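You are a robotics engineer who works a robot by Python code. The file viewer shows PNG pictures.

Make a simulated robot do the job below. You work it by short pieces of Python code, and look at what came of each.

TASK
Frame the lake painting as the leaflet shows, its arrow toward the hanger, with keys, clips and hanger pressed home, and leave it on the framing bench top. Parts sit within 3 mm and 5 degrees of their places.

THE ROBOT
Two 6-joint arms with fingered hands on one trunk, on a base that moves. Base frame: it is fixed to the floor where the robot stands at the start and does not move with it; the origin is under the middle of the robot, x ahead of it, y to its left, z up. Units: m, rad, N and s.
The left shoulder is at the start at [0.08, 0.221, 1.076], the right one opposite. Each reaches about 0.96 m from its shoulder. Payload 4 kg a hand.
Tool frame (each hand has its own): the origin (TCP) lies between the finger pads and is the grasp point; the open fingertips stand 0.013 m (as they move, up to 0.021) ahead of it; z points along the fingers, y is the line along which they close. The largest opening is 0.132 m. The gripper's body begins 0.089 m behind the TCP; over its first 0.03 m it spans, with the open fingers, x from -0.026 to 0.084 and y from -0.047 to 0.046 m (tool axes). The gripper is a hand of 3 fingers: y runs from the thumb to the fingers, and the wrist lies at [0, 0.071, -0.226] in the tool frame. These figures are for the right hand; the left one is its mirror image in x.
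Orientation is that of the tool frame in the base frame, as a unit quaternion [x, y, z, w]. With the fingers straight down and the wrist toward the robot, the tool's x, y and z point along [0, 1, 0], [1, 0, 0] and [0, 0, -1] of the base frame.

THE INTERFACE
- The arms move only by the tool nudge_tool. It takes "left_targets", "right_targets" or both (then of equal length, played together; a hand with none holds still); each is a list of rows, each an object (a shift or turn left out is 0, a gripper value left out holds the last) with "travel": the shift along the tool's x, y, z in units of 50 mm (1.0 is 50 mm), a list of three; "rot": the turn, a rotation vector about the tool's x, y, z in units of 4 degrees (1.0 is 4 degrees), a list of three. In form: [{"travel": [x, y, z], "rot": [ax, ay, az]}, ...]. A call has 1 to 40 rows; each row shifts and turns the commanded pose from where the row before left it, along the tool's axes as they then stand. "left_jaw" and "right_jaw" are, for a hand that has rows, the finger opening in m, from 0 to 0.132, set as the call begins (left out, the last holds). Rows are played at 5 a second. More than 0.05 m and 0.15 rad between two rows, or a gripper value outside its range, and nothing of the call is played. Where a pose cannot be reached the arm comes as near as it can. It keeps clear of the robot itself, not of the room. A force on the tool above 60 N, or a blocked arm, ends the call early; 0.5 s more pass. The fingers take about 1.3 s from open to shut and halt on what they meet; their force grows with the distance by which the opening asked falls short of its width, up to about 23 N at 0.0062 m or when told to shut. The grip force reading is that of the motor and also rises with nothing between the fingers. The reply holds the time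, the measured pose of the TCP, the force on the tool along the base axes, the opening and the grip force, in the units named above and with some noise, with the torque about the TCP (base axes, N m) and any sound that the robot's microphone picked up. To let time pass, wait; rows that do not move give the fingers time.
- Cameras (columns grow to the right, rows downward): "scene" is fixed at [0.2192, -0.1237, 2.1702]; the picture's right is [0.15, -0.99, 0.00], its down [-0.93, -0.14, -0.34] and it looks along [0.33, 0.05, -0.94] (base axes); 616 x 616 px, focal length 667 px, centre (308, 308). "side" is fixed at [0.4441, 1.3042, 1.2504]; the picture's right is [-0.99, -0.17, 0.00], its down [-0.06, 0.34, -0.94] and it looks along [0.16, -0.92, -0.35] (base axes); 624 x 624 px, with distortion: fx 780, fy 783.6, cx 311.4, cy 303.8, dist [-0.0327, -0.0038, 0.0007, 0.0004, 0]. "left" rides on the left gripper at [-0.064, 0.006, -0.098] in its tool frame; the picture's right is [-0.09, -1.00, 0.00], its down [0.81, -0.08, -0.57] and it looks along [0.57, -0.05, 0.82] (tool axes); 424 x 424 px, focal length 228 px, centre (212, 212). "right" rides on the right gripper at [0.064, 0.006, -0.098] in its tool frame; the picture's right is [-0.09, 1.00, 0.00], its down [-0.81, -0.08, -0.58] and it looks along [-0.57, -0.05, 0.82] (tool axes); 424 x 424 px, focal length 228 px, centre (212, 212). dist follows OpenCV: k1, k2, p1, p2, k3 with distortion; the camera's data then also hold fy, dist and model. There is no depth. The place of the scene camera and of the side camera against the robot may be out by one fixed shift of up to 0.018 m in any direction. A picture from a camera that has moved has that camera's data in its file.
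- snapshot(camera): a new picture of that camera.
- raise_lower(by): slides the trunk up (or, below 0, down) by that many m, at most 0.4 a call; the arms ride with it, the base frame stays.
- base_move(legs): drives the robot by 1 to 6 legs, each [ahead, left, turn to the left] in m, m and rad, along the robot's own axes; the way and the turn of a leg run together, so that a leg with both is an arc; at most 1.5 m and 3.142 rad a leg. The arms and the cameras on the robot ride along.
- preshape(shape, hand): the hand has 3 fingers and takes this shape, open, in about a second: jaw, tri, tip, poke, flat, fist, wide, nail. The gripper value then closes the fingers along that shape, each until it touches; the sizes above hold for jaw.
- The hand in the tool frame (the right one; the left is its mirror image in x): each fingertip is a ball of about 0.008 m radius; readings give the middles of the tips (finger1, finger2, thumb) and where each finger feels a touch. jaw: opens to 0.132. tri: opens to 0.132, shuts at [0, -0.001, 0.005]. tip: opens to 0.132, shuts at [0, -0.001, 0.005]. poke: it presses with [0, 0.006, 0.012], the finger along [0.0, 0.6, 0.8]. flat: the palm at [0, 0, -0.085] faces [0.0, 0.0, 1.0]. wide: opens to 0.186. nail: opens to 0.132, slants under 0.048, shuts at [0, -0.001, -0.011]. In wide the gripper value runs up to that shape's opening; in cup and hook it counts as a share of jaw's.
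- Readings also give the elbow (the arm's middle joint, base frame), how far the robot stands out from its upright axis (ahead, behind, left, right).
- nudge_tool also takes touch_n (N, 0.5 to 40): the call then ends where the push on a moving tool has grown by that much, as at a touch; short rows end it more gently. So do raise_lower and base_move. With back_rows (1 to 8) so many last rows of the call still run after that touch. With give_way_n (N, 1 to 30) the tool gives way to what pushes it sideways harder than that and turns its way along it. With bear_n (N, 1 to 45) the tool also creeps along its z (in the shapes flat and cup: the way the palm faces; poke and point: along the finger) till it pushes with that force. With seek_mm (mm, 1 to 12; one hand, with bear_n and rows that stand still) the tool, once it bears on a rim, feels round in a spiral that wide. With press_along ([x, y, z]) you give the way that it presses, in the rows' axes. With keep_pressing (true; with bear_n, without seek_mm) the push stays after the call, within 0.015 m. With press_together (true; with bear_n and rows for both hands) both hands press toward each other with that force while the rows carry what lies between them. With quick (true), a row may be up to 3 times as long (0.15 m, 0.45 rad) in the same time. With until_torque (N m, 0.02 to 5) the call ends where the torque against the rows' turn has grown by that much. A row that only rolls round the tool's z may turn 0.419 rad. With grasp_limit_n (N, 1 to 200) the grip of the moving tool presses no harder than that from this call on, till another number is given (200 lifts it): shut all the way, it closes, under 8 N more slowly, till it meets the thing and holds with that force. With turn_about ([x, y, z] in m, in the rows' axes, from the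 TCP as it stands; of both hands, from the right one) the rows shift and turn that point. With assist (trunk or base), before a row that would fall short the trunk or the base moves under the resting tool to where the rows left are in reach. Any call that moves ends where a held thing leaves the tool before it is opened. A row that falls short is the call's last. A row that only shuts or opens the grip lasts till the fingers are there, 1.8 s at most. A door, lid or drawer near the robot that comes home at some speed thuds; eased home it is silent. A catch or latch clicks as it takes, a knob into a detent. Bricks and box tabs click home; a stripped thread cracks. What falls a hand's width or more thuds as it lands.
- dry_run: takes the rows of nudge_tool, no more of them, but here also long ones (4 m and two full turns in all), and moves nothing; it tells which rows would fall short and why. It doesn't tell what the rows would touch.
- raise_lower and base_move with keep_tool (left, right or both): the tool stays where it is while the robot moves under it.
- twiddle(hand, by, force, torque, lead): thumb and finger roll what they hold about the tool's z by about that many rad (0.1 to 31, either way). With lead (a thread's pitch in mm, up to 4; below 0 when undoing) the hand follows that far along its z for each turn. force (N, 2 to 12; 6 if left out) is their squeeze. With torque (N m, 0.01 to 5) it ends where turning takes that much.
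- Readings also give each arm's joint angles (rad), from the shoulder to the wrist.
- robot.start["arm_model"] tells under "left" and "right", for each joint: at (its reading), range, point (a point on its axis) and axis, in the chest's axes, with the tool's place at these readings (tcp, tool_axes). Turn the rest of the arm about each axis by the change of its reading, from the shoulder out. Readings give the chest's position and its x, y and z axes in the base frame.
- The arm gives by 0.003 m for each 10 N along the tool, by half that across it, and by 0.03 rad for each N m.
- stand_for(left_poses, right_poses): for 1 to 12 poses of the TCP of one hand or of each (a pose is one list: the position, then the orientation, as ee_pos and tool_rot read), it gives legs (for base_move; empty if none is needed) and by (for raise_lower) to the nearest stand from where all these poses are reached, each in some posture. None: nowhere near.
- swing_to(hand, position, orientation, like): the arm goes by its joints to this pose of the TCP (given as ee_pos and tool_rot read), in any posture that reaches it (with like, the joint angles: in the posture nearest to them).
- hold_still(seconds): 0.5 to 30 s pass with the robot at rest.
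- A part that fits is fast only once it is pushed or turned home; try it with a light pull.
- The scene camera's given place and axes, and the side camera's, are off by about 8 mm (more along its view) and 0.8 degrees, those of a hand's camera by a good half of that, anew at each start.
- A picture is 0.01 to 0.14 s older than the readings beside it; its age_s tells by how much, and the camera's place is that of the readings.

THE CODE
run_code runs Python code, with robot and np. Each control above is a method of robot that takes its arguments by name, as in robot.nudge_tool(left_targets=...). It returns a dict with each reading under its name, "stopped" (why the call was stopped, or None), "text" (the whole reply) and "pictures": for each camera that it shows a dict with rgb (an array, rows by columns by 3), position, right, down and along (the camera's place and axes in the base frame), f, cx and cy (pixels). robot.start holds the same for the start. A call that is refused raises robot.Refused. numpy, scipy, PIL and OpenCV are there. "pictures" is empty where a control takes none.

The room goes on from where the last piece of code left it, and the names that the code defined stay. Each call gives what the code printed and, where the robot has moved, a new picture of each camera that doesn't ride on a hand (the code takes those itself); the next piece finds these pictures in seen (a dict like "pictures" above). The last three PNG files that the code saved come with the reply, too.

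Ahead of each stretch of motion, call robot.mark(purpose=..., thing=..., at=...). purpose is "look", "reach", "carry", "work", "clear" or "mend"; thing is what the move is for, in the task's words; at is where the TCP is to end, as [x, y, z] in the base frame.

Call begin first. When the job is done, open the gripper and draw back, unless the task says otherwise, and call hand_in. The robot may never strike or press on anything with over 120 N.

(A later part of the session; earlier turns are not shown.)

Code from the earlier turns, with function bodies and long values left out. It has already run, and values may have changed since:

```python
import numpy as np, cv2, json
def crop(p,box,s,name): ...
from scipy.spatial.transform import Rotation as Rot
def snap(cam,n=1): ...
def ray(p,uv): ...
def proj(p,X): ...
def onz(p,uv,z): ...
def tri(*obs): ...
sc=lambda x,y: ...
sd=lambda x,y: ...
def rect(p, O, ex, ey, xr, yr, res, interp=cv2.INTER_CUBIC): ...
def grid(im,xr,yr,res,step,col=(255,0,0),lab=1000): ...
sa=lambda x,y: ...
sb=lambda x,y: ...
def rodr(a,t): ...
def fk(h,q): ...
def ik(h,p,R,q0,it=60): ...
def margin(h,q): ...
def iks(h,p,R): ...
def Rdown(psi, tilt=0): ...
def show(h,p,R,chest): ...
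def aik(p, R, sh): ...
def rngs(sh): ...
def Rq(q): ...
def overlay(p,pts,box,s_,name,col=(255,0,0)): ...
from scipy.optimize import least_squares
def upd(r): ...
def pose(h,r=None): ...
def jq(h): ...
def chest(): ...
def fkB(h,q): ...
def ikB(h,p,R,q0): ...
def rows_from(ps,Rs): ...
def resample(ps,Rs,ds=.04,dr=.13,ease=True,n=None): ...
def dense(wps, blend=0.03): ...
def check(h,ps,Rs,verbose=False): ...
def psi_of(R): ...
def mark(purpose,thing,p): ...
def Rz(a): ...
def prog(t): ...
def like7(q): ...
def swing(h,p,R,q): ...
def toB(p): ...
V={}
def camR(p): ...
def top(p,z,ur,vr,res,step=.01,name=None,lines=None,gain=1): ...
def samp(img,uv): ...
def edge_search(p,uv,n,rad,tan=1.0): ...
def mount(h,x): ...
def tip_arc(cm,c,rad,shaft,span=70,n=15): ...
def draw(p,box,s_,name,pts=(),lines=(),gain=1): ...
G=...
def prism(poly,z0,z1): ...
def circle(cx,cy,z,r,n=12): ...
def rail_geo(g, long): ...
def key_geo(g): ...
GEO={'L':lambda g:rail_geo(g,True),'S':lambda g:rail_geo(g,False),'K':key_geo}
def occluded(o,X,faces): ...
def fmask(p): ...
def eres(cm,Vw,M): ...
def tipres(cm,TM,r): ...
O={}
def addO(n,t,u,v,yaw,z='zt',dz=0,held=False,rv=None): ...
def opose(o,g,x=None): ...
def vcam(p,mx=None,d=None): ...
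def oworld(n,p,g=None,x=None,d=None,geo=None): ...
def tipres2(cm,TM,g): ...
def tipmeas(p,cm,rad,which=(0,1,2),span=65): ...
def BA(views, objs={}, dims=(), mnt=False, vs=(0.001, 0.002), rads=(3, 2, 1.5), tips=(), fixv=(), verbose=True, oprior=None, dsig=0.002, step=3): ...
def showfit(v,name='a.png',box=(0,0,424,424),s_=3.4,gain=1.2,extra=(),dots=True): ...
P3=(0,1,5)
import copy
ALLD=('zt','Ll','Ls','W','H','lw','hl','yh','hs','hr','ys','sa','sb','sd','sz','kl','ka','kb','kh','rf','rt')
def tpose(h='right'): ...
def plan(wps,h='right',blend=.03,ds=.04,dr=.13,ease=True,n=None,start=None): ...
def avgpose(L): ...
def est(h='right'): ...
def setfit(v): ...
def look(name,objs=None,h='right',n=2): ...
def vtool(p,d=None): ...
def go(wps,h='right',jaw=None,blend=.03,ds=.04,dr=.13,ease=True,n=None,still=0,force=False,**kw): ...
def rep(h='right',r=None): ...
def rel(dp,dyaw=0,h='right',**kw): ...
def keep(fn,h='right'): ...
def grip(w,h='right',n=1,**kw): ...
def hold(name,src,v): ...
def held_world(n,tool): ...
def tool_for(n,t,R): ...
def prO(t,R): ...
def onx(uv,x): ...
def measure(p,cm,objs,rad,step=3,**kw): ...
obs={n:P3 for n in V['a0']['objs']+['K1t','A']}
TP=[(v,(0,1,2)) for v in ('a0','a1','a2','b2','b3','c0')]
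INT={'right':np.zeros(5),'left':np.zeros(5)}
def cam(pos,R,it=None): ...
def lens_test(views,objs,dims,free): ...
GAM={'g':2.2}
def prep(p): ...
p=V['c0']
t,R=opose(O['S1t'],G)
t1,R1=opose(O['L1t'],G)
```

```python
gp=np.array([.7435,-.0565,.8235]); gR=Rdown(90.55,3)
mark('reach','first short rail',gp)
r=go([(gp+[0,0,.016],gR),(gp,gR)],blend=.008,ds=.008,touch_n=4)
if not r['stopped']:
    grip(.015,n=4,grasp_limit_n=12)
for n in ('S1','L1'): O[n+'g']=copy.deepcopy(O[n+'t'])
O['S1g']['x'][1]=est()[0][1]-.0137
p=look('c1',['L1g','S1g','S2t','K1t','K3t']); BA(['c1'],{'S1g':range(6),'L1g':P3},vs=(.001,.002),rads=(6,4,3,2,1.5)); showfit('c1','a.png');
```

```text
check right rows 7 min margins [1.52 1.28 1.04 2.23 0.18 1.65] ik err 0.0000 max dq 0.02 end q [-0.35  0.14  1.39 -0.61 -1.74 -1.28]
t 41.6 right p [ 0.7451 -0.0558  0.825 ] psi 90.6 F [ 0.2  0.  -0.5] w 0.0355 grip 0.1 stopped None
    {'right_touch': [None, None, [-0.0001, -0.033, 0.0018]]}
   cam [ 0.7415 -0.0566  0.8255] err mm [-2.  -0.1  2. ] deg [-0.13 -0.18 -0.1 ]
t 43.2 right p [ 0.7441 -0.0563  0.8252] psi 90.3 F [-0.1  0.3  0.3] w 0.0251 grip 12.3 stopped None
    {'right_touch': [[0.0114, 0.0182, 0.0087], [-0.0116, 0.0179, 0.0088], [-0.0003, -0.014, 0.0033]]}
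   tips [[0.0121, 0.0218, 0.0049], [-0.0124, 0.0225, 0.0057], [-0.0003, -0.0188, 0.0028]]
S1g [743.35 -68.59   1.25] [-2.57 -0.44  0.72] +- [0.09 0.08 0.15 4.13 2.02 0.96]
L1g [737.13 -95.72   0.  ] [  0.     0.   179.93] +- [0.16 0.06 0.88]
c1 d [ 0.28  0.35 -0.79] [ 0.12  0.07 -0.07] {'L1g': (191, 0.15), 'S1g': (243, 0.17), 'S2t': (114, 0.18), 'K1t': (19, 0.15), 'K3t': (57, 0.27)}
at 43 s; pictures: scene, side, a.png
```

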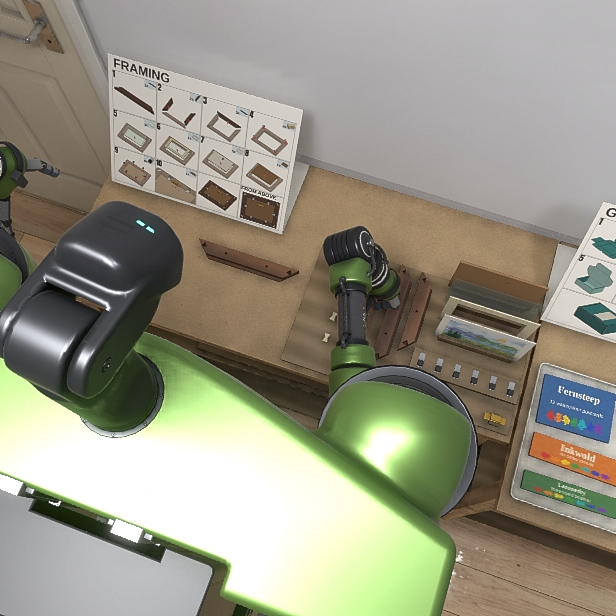

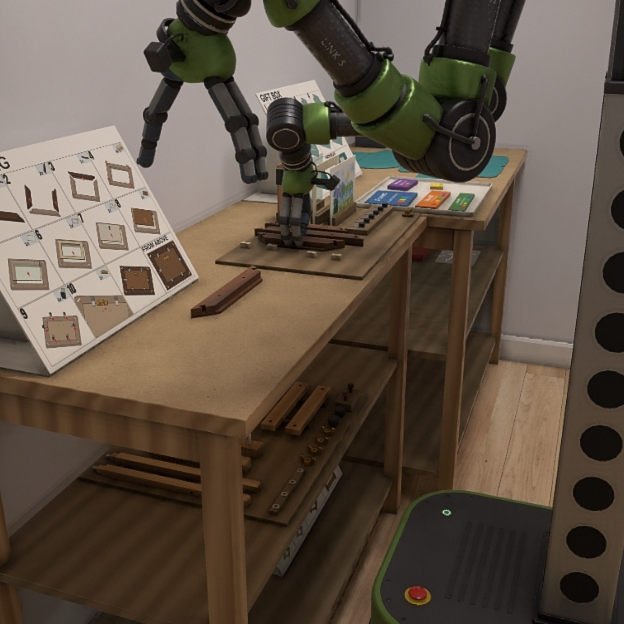

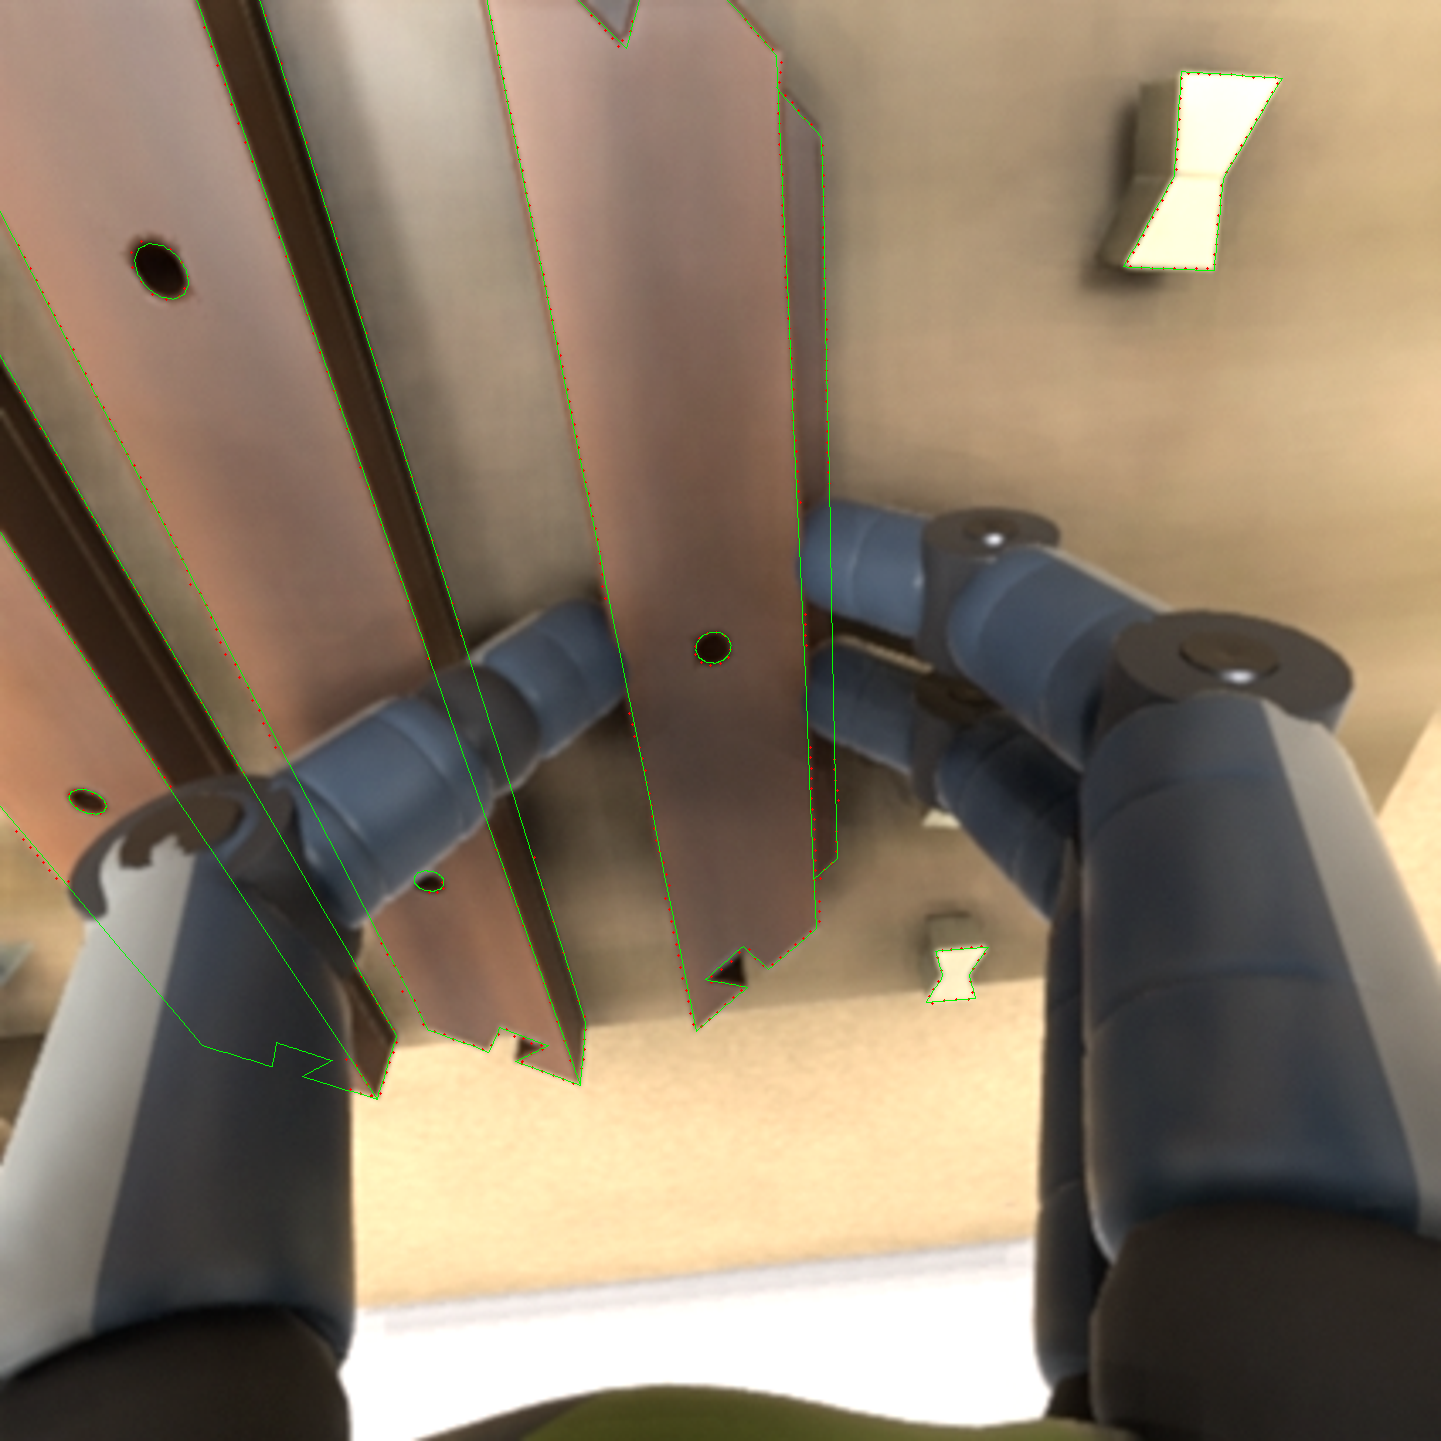

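```python
setfit('c1'); hold('S1h','S1g','c1'); O['L1t']['x']=O['L1g']['x'].copy()
def frame_from(n,side):
    # side: 0 far,1 right,2 near,3 left ; returns frame centre and axes (x away, y left)
    t,R=opose(O[n],G); half=(G['Ls'] if side%2==0 else G['Ll'])/2
    return t+R[:,1]*half, R@Rz(-90+90*side)
def rail_at(F,side):
    c,R=F; RR=R@Rz(90-90*side); half=(G['Ls'] if side%2==0 else G['Ll'])/2
    return c-RR[:,1]*half,RR
def rollx(R,a): return R@Rot.from_euler('x',a,degrees=True).as_matrix()
t,R=rail_at(frame_from('A',0),1); print(prO(t,R))
tp,tR=tool_for('S1h',t+[-.004,-.001,.004],rollx(R,-.7))
p,R0=est(); mark('carry','first short rail',tp+[.004,.001,-.004])
go([(p+[0,0,.032],R0),(tp+[-.006,0,.035],tR),(tp,tR)])
p=look('d0',['S1h','A']); BA(['d0'],{'S1h':range(6)},vs=(.0015,.002),rads=(5,4,3,2,1.5)); setfit('d0')
print(prO(*held_world('S1h',est()))); showfit('d0','a.png'); showfit('d0','b.png',(120,220,300,330),8);
```

```text
[673.28 112.43 797.2 ] yaw 0.30 tilt [-0.  0.]
check right rows 8 min margins [1.1  1.28 1.06 2.24 0.   1.69] ik err 0.0000 max dq 0.10 end q [-0.76  0.23  1.27 -0.45 -1.92 -0.88]
t 45.3 right p [0.6678 0.1243 0.8197] psi 90.3 F [-0.3 -0.6 -0.3] w 0.025 grip 12.2 stopped None
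    {'right_touch': [[0.0112, 0.0185, 0.0091], [-0.0117, 0.0171, 0.0091], [-0.0007, -0.0131, 0.0037]]}
   cam [0.6672 0.1234 0.8196] err mm [-2.3  0.   0.6] deg [-0.37  0.08  0.37]
S1h [  0.09 -13.93  15.28] [ 0.14  0.57 -0.13] +- [0.06 0.05 0.15 3.84 2.33 0.72]
d0 d [-2.66  0.26  0.54] [-0.24  0.02  0.21] {'S1h': (229, 0.14), 'A': (120, 0.2)}
[665.85 111.07 803.53] yaw 0.84 tilt [-1.24  0.59]
at 45 s; pictures: scene, side, a.png, b.png
```

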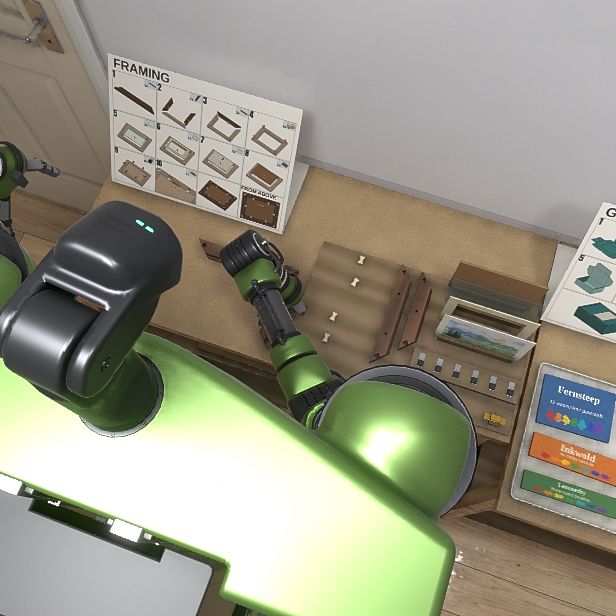

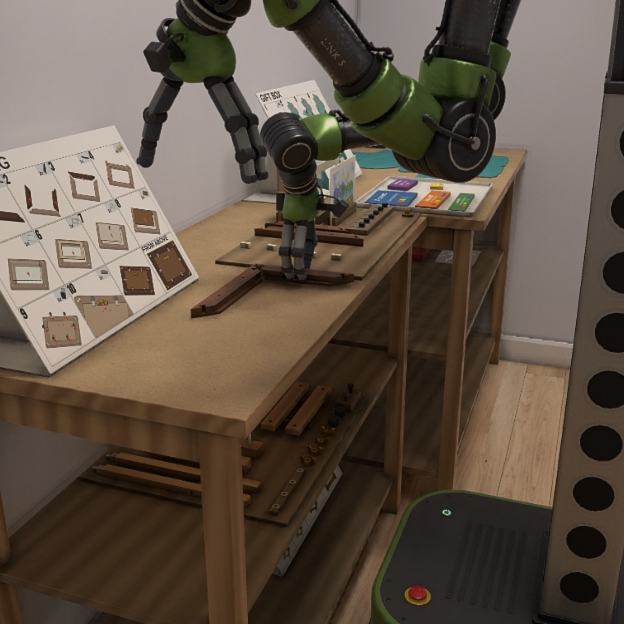

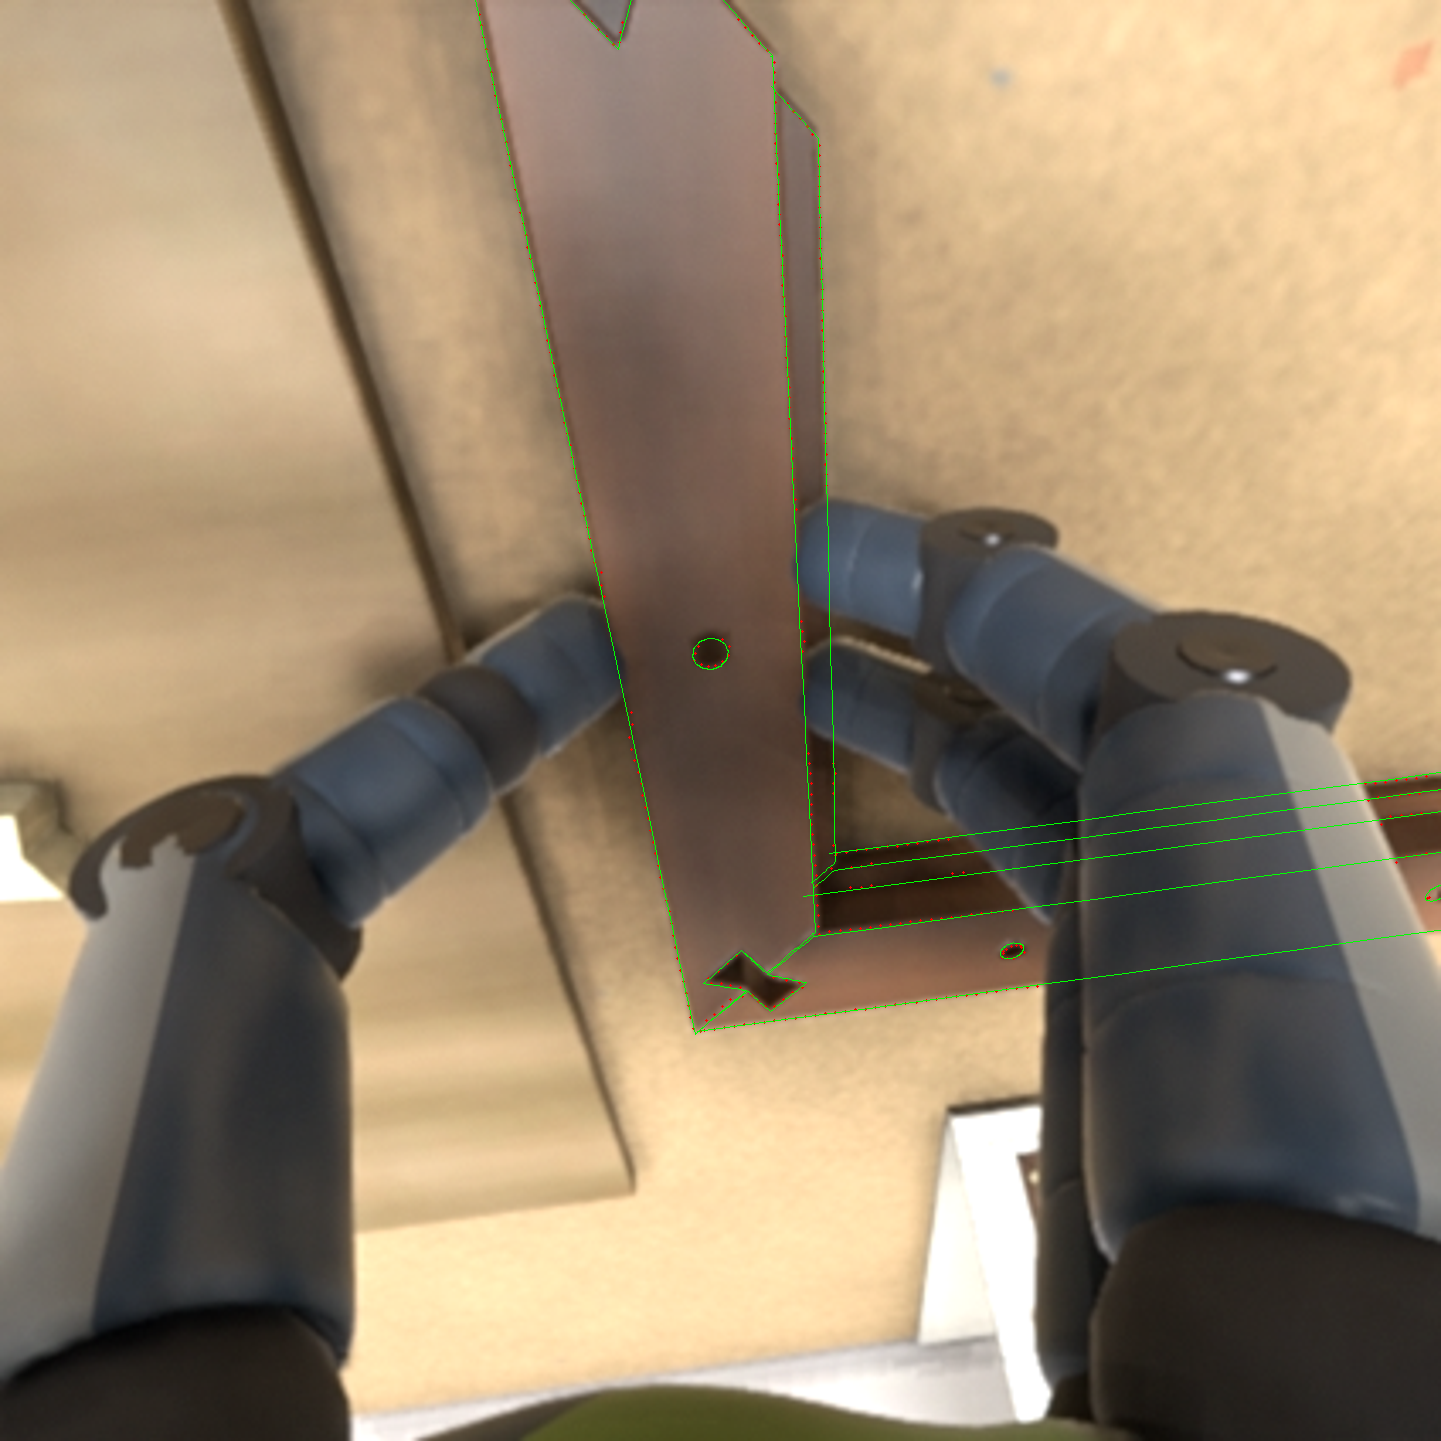

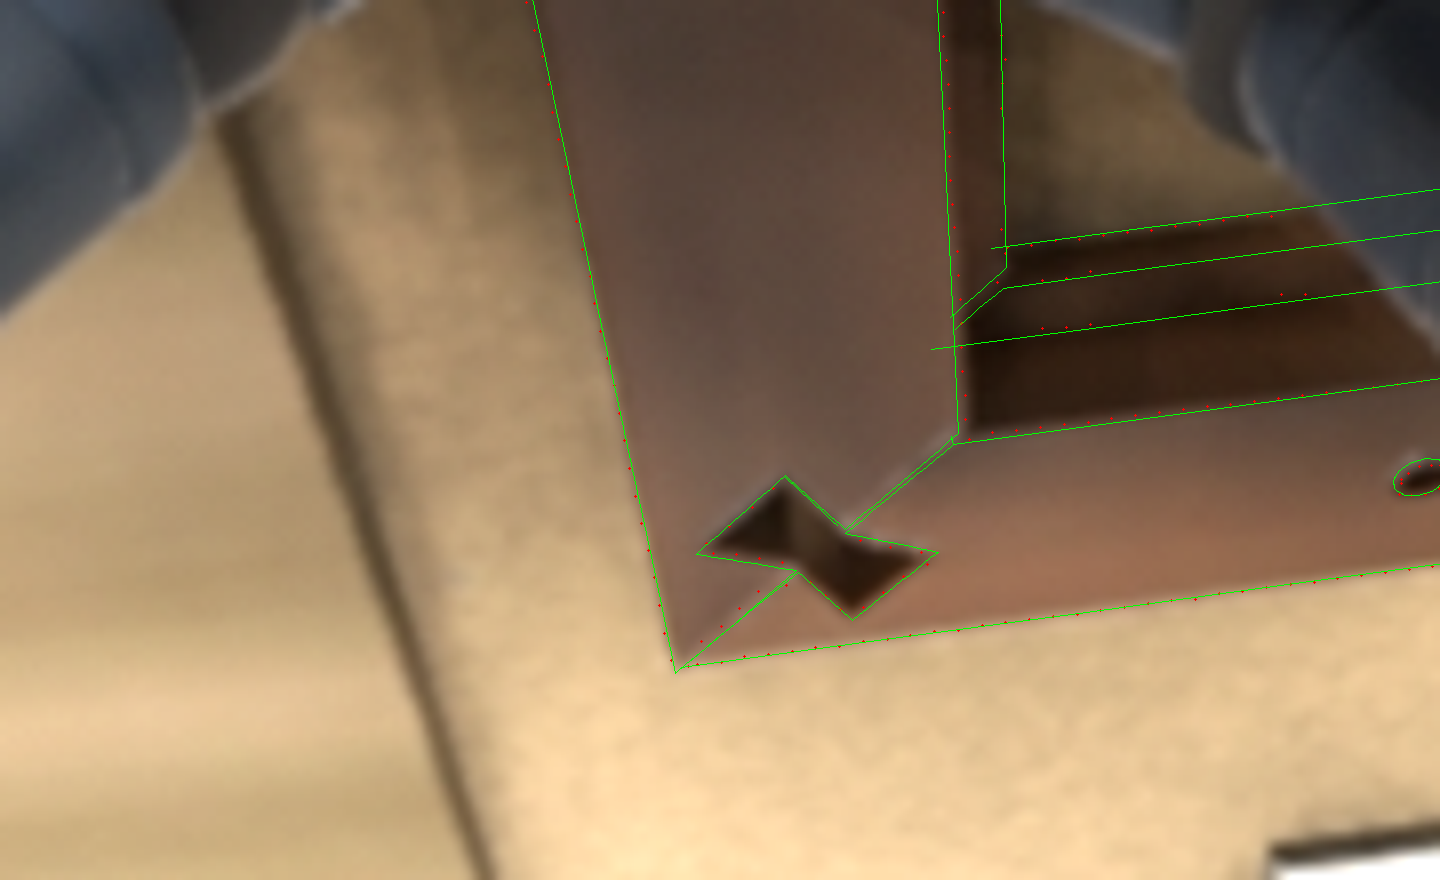

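```python
t,R=rail_at(frame_from('A',0),1)
tp,tR=tool_for('S1h',t+[-.0015,0,0],rollx(R,-.5))
go([(tp+[0,0,.0025],tR),(tp+[0,0,-.003],tR)],blend=.001,ds=.0015,ease=False,touch_n=2)
def fit_placed(v,hn,pn,statics,vs=(.0012,.002)):
    # held rail now rests on the bench: fit it as a bench object
    p=look(v,[hn]+statics); BA([v],{hn:range(6)},vs=vs,rads=(4,3,2),verbose=False)
    t,R=held_world(hn,vtool(p)); print('free',prO(t,R))
    addO(pn,O[hn]['t'],t[0],t[1],0,z='zb',rv=R); p['objs']=[pn]+statics
    O[pn]['R0']=np.eye(3);O[pn]['x'][5]=np.arctan2(R[1,0],R[0,0]);p['d'][2]-=t[2]-G['zb']
    BA([v],{pn:range(6)},vs=vs,rads=(4,3,2,1.5),oprior={pn:[.01,.01,.0002,.004,.004,.2]}); setfit(v); hold(hn,pn,v)
def joint(n1,n2):
    # gap and shear between the sockets of two rails
    best=None
    for s1 in (1,-1):
        for s2 in (1,-1):
            P=[]
            for n,s in ((n1,s1),(n2,s2)):
                t,R=opose(O[n],G);L=(G['Ll'] if O[n]['t']=='L' else G['Ls'])/2
                P.append((t+R@[s*(L-G['ys']),G['ys'],G['H']],R@[-s,-1,0]/2**.5,R@[-s,1,0]/2**.5))
            d=P[1][0]-P[0][0]
            if best is None or np.linalg.norm(d)<best[0]: best=(np.linalg.norm(d),d,P)
    _,d,P=best; ang=np.degrees(np.cross(P[0][2],P[1][2])[2])
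    print(n1,n2,'gap %.2f shear %.2f angle %.2f'%(-d@P[0][1]*1000,d@P[0][2]*1000,ang),'d',(d*1000).round(2))
    return (P[0][0]+P[1][0])/2,(P[0][2]+P[1][2])/2
fit_placed('d1','S1h','B',['A']); joint('A','B'); print(prO(*rail_at(frame_from('A',0),1)))
showfit('d1','a.png',(120,220,300,330),8); draw(V['d1'],(170,250,270,320),12,'b.png',gain=1.6);
```

```text
check right rows 9 min margins [1.1  1.37 1.2  2.4  0.08 2.12] ik err 0.0000 max dq 0.01 end q [-0.76  0.23  1.24 -0.45 -1.88 -0.86]
t 47.3 right p [0.6757 0.1244 0.817 ] psi 89.9 F [ 0.3  0.3 -0.8] w 0.0248 grip 11.9 stopped stopped in row 7 (right hand): the force on the tool changed by as much as was asked; the commanded pose now lies on the row's line, as far along as the tool got
    {'right_touch': [[0.011, 0.0178, 0.0101], [-0.0113, 0.017, 0.0092], [0.0005, -0.0131, 0.0041]], 'stopped in row 7 (right hand)': "the force on the tool changed by as much as was asked; the commanded pose now lies on the row's line, as far along as the tool got"}
   cam [0.6735 0.1237 0.8152] err mm [ 1.7 -1.2  4.5] deg [0.02 0.15 0.07]
free [673.13 110.96 798.83] yaw 0.37 tilt [-0.21  0.24]
B [674.65 111.14   0.23] [-0.04  0.05  0.44] +- [0.33 0.25 0.18 2.85 2.25 1.73]
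d1 d [ 0.54 -0.14 -1.6 ] [-0.06 -0.11  0.13] {'B': (224, 0.14), 'A': (117, 0.18)}
A B gap -0.18 shear -1.73 angle 0.14 d [ 1.35 -1.09  0.16]
[673.28 112.43 797.2 ] yaw 0.30 tilt [-0.  0.]
at 47 s; pictures: scene, side, a.png, b.png
```

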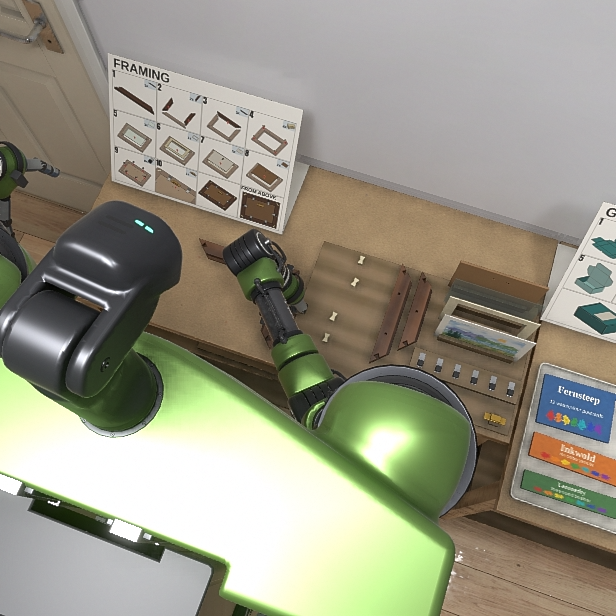

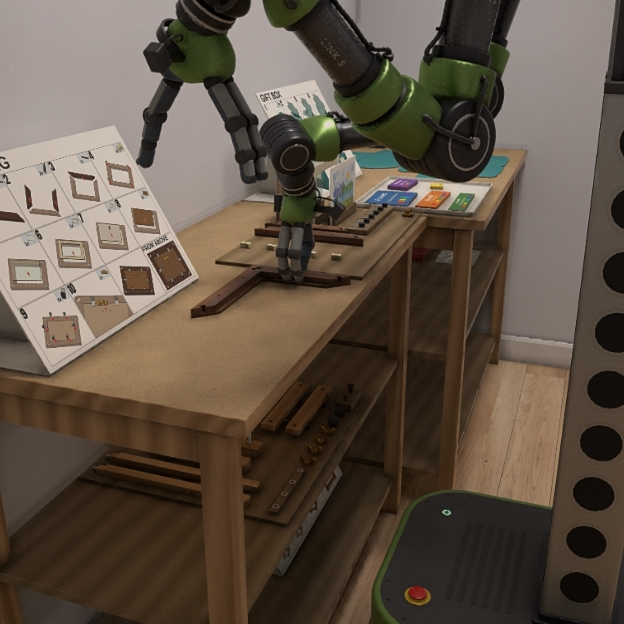

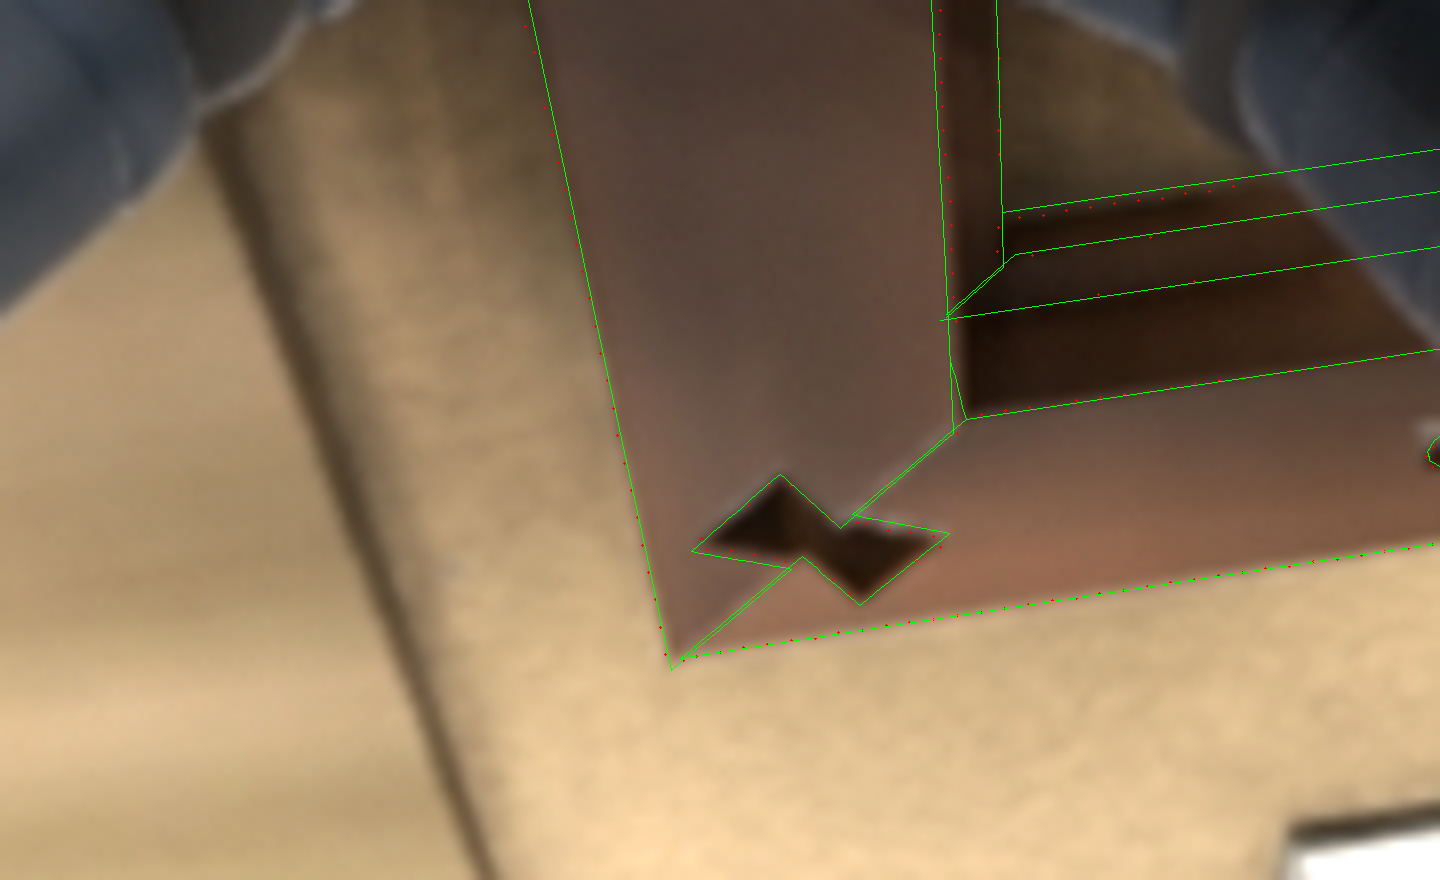

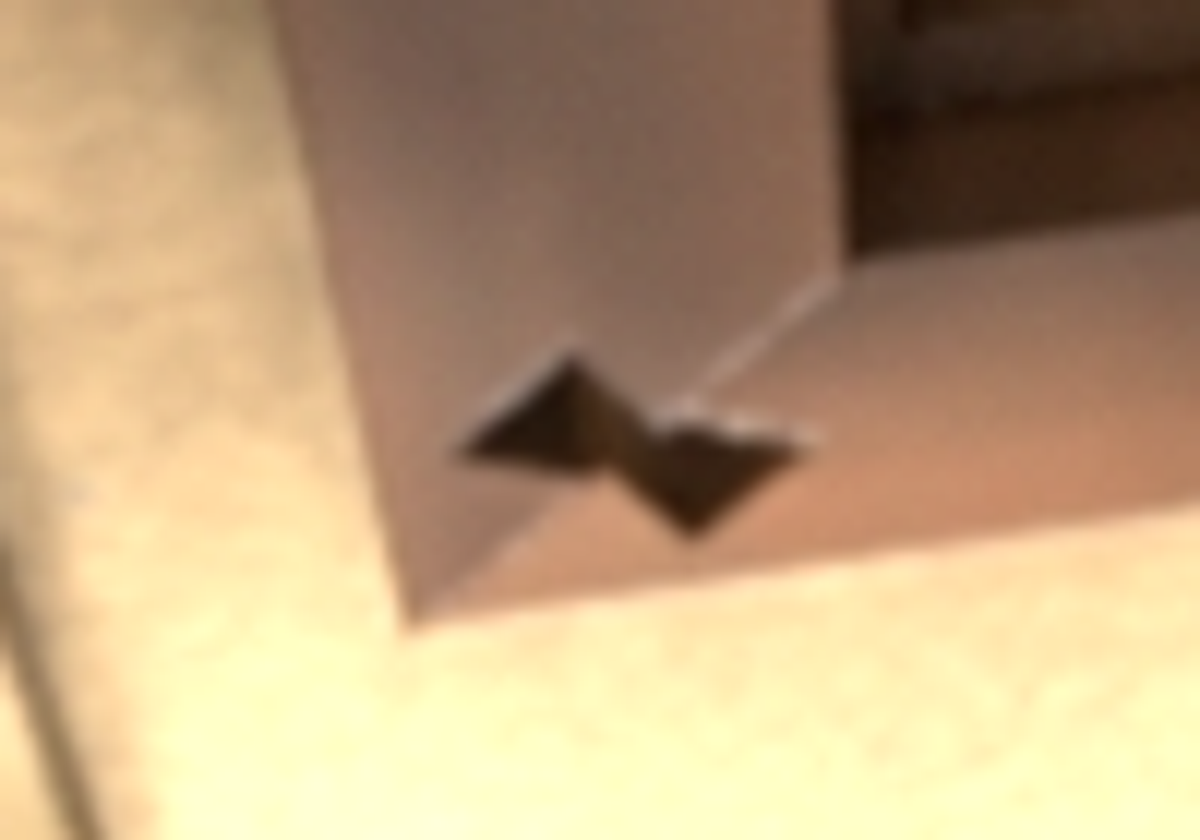

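```python
p,R=est(); R=Rz(-.1)@R
go([(p+[-.0014,.0014,0],R),(p+[-.0014,.0014,-.0025],R)],blend=.0003,ds=.001,ease=False,touch_n=3,still=2)
fit_placed('d2','S1h','B',['A']); joint('A','B')
showfit('d2','a.png',(120,220,300,330),8); draw(V['d2'],(170,250,270,320),12,'b.png',gain=1.6);
```

```text
check right rows 5 min margins [1.11 1.38 1.2  2.41 0.12 2.13] ik err 0.0000 max dq 0.02 end q [-0.76  0.23  1.24 -0.45 -1.88 -0.86]
t 48.8 right p [0.674  0.1255 0.8181] psi 89.5 F [ 0.2 -1.1 -0.6] w 0.0248 grip 12.4 stopped stopped in row 5 (right hand): the force on the tool changed by as much as was asked; the commanded pose now lies on the row's line, as far along as the tool got
    {'right_touch': [[0.0106, 0.018, 0.0103], [-0.0119, 0.0162, 0.0091], [0.0003, -0.0131, 0.0035]], 'stopped in row 5 (right hand)': "the force on the tool changed by as much as was asked; the commanded pose now lies on the row's line, as far along as the tool got"}
   cam [0.6736 0.1251 0.8152] err mm [ 0.2 -0.1  3.5] deg [-0.04  0.1  -0.48]
free [671.9  112.65 798.67] yaw -0.03 tilt [-0.19  0.15]
B [673.23 112.83   0.2 ] [-0.01  0.03  0.02] +- [0.33 0.25 0.18 2.84 2.29 1.74]
d2 d [-0.28  0.45 -1.94] [-0.02 -0.07  0.09] {'B': (227, 0.15), 'A': (120, 0.18)}
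A B gap -0.04 shear -0.01 angle -0.28 d [0.03 0.02 0.16]
at 49 s; pictures: scene, side, a.png, b.png
```

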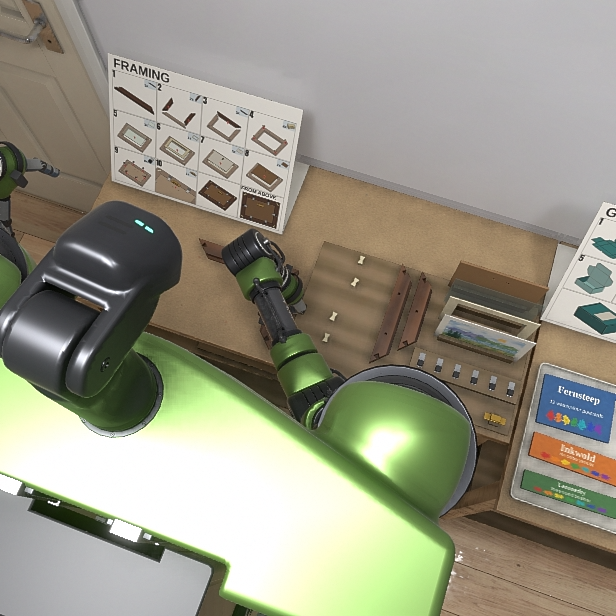

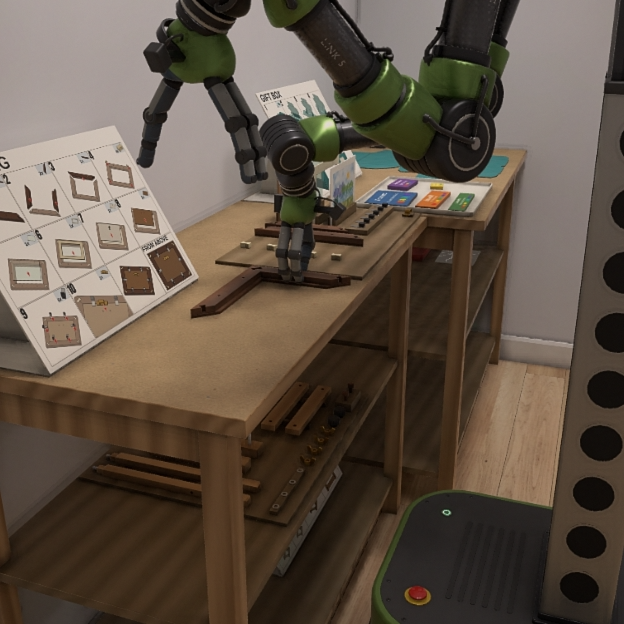

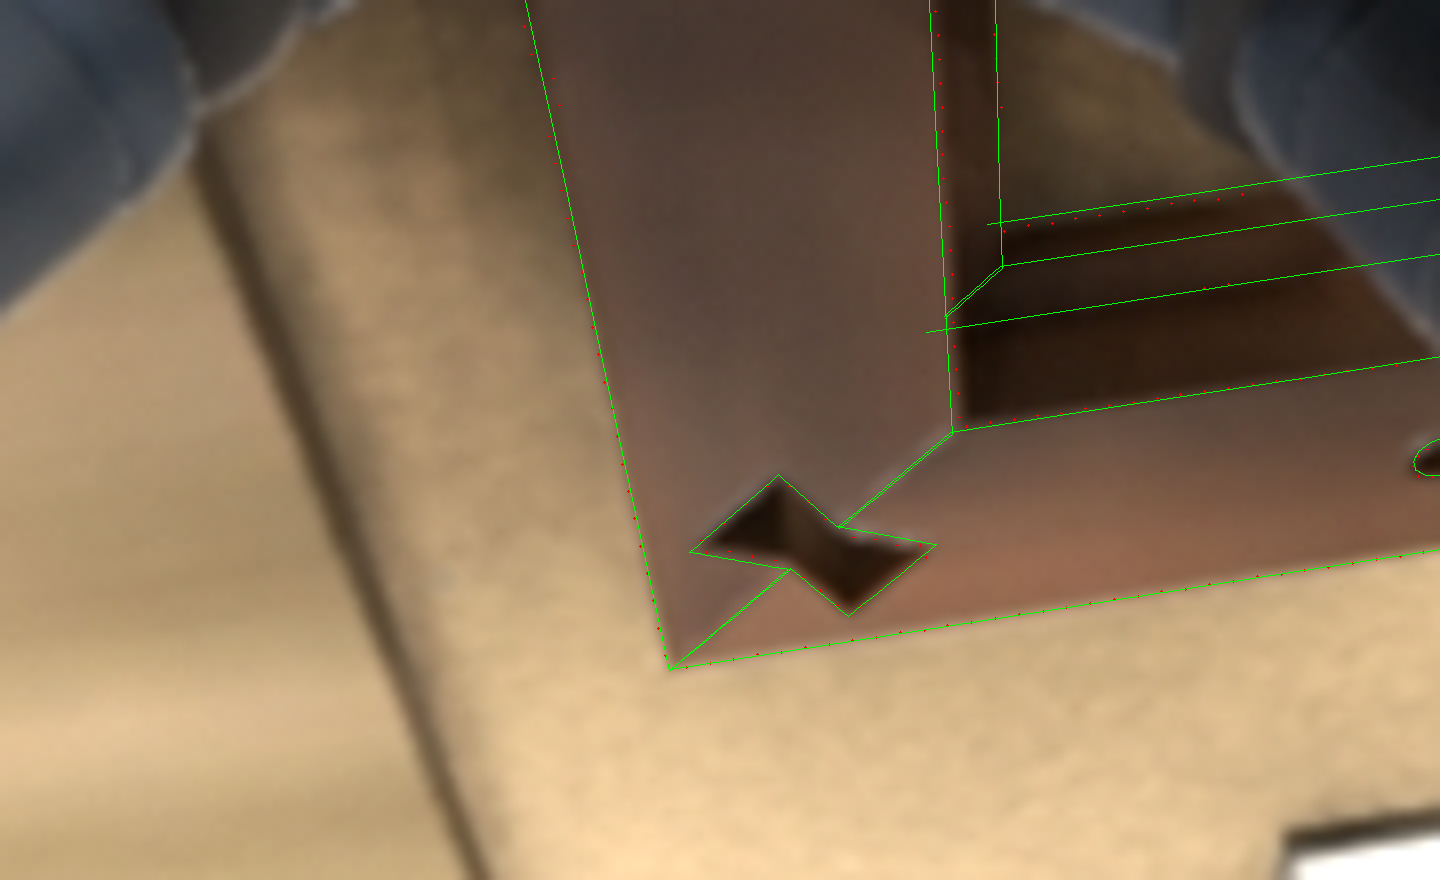

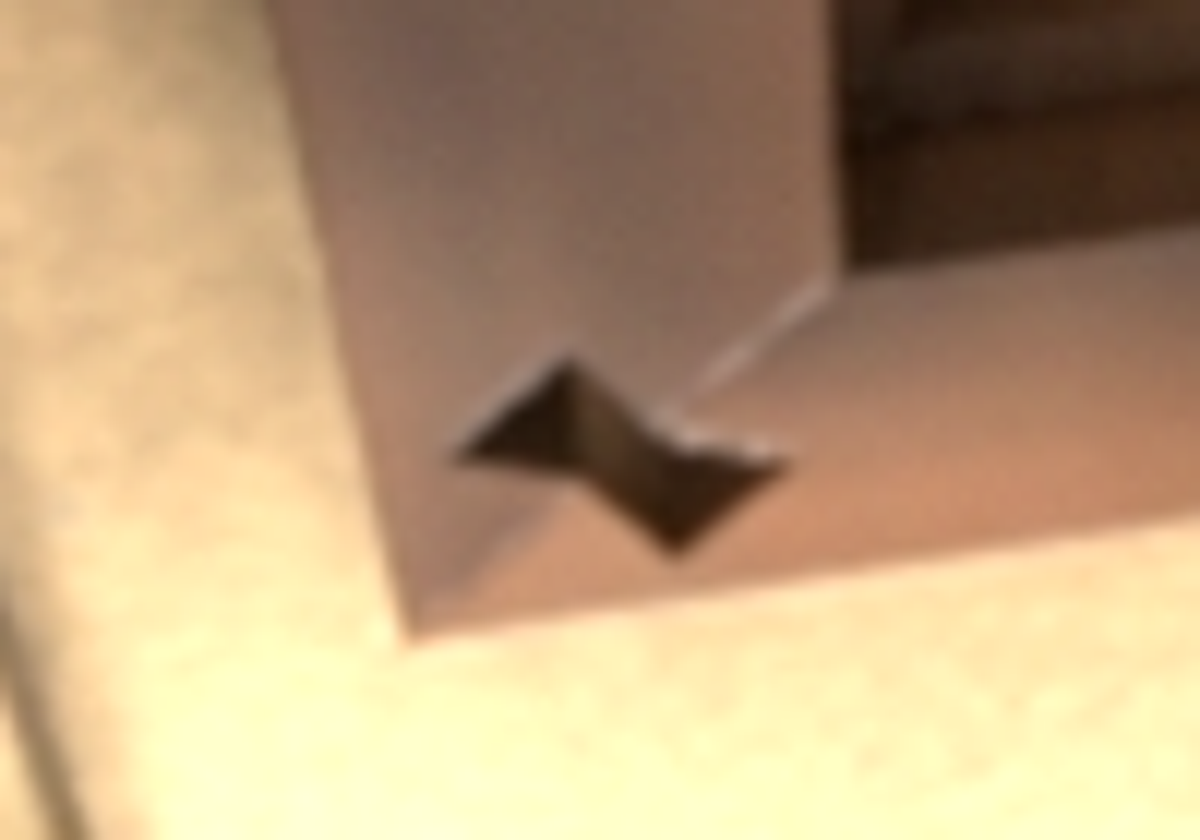

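```python
mark('clear','first short rail',est()[0]+[0,0,.03])
rel([0,0,.0005],jaw=.036,still=2)
p=look('d3',['A','B']); BA(['d3'],{'B':P3},vs=(.001,.002),rads=(3,2,1.5)); setfit('d3'); joint('A','B')
draw(V['d3'],(170,250,270,320),12,'b.png',gain=1.6);
```

```text
check right rows 1 min margins [1.11 1.38 1.21 2.41 0.11 2.14] ik err 0.0000 max dq 0.01 end q [-0.76  0.23  1.25 -0.45 -1.9  -0.86]
t 50.1 right p [0.6741 0.1256 0.8184] psi 89.5 F [ 0.1 -0.2 -0.3] w 0.0351 grip 0.0 stopped None
   cam [0.6736 0.1251 0.8155] err mm [ 0.2 -0.6  0.9] deg [ 0.03  0.03 -0.14]
B [673.09 112.91   0.2 ] [-0.01  0.03  0.23] +- [0.25 0.24 1.76]
d3 d [-0.23  0.09 -0.9 ] [ 0.01 -0.07  0.08] {'A': (111, 0.14), 'B': (259, 0.19)}
A B gap -0.16 shear 0.39 angle -0.07 d [-0.17  0.39  0.16]
at 50 s; pictures: scene, side, b.png
```

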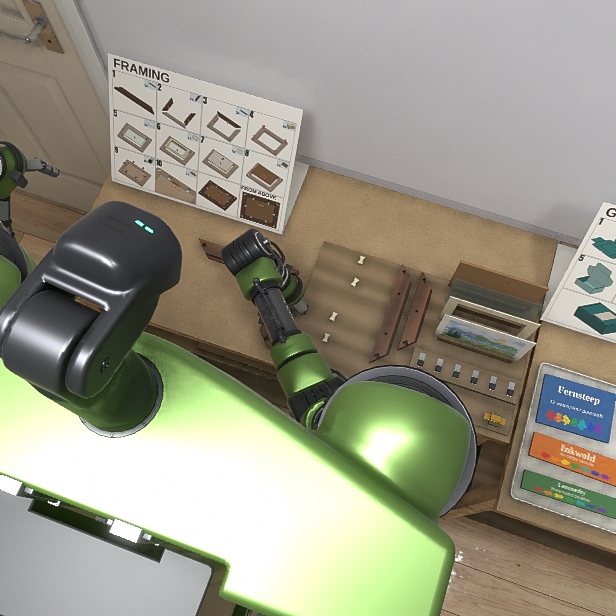

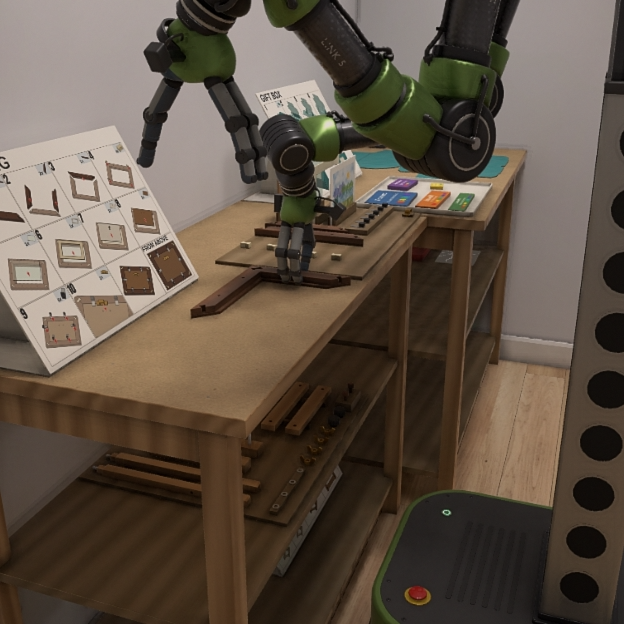

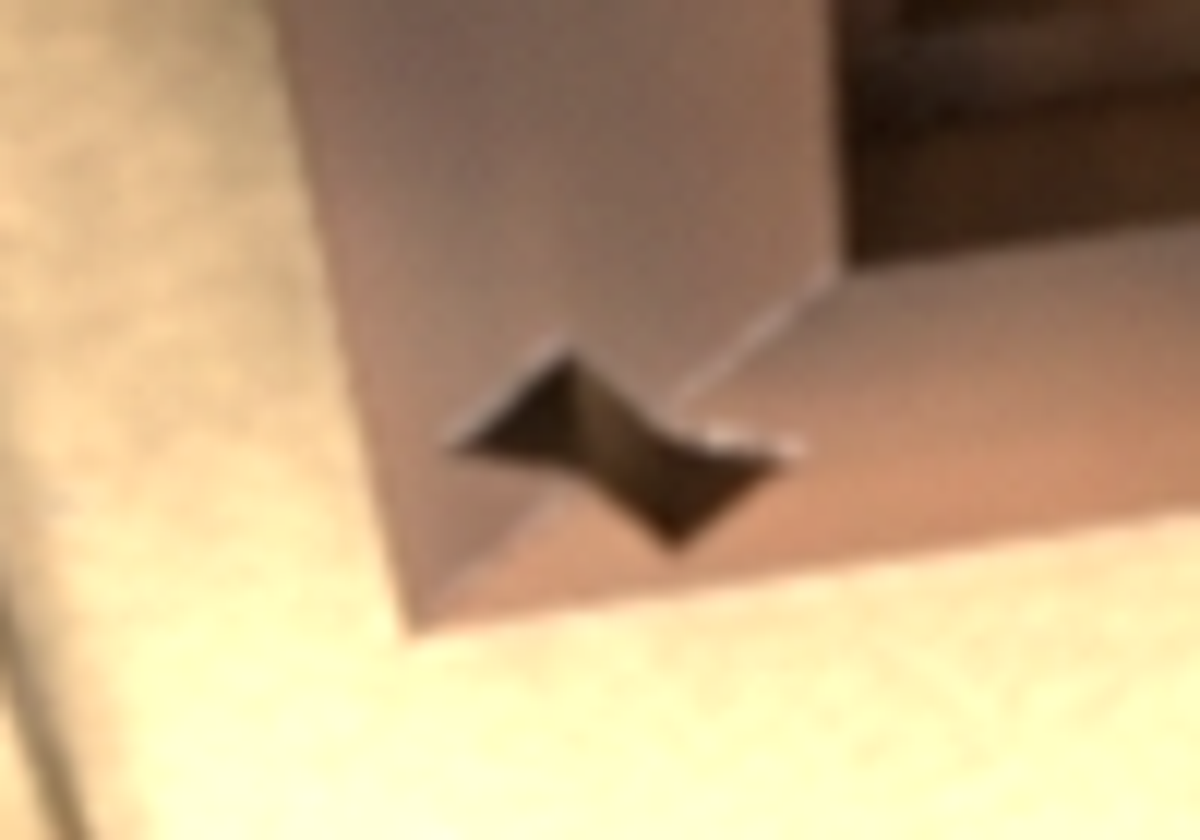

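```python
p,R=est(); tp=np.array([.748,-.125,.885]); tR=Rdown(90.5,0)
mark('reach','second short rail',[.748,-.158,.823])
go([(p+[0,0,.03],R),(tp+[0,.1,0],tR),(tp,tR)],jaw=.035,still=2)
p=look('e0',['L1t','S2t','K1t','K2t']); BA(['e0'],vs=(.0015,.002),rads=(5,4,3,2,1.5)); setfit('e0'); showfit('e0','a.png');
```

```text
check right rows 9 min margins [1.11 1.25 0.95 2.16 0.03 1.49] ik err 0.0000 max dq 0.10 end q [-0.21  0.09  1.61 -0.7  -1.8  -1.51]
t 52.4 right p [ 0.7479 -0.1243  0.8877] psi 90.4 F [ 0.4 -0.4  0.1] w 0.0352 grip 0.0 stopped None
   cam [ 0.748  -0.1254  0.8855] err mm [ 0.  -0.4  0.5] deg [ 0.34  0.1  -0.13]
e0 d [-0.43  0.54  0.08] [-0.02  0.07 -0.03] {'L1t': (229, 0.21), 'S2t': (266, 0.15), 'K2t': (14, 0.22)}
at 52 s; pictures: scene, side, a.png
```

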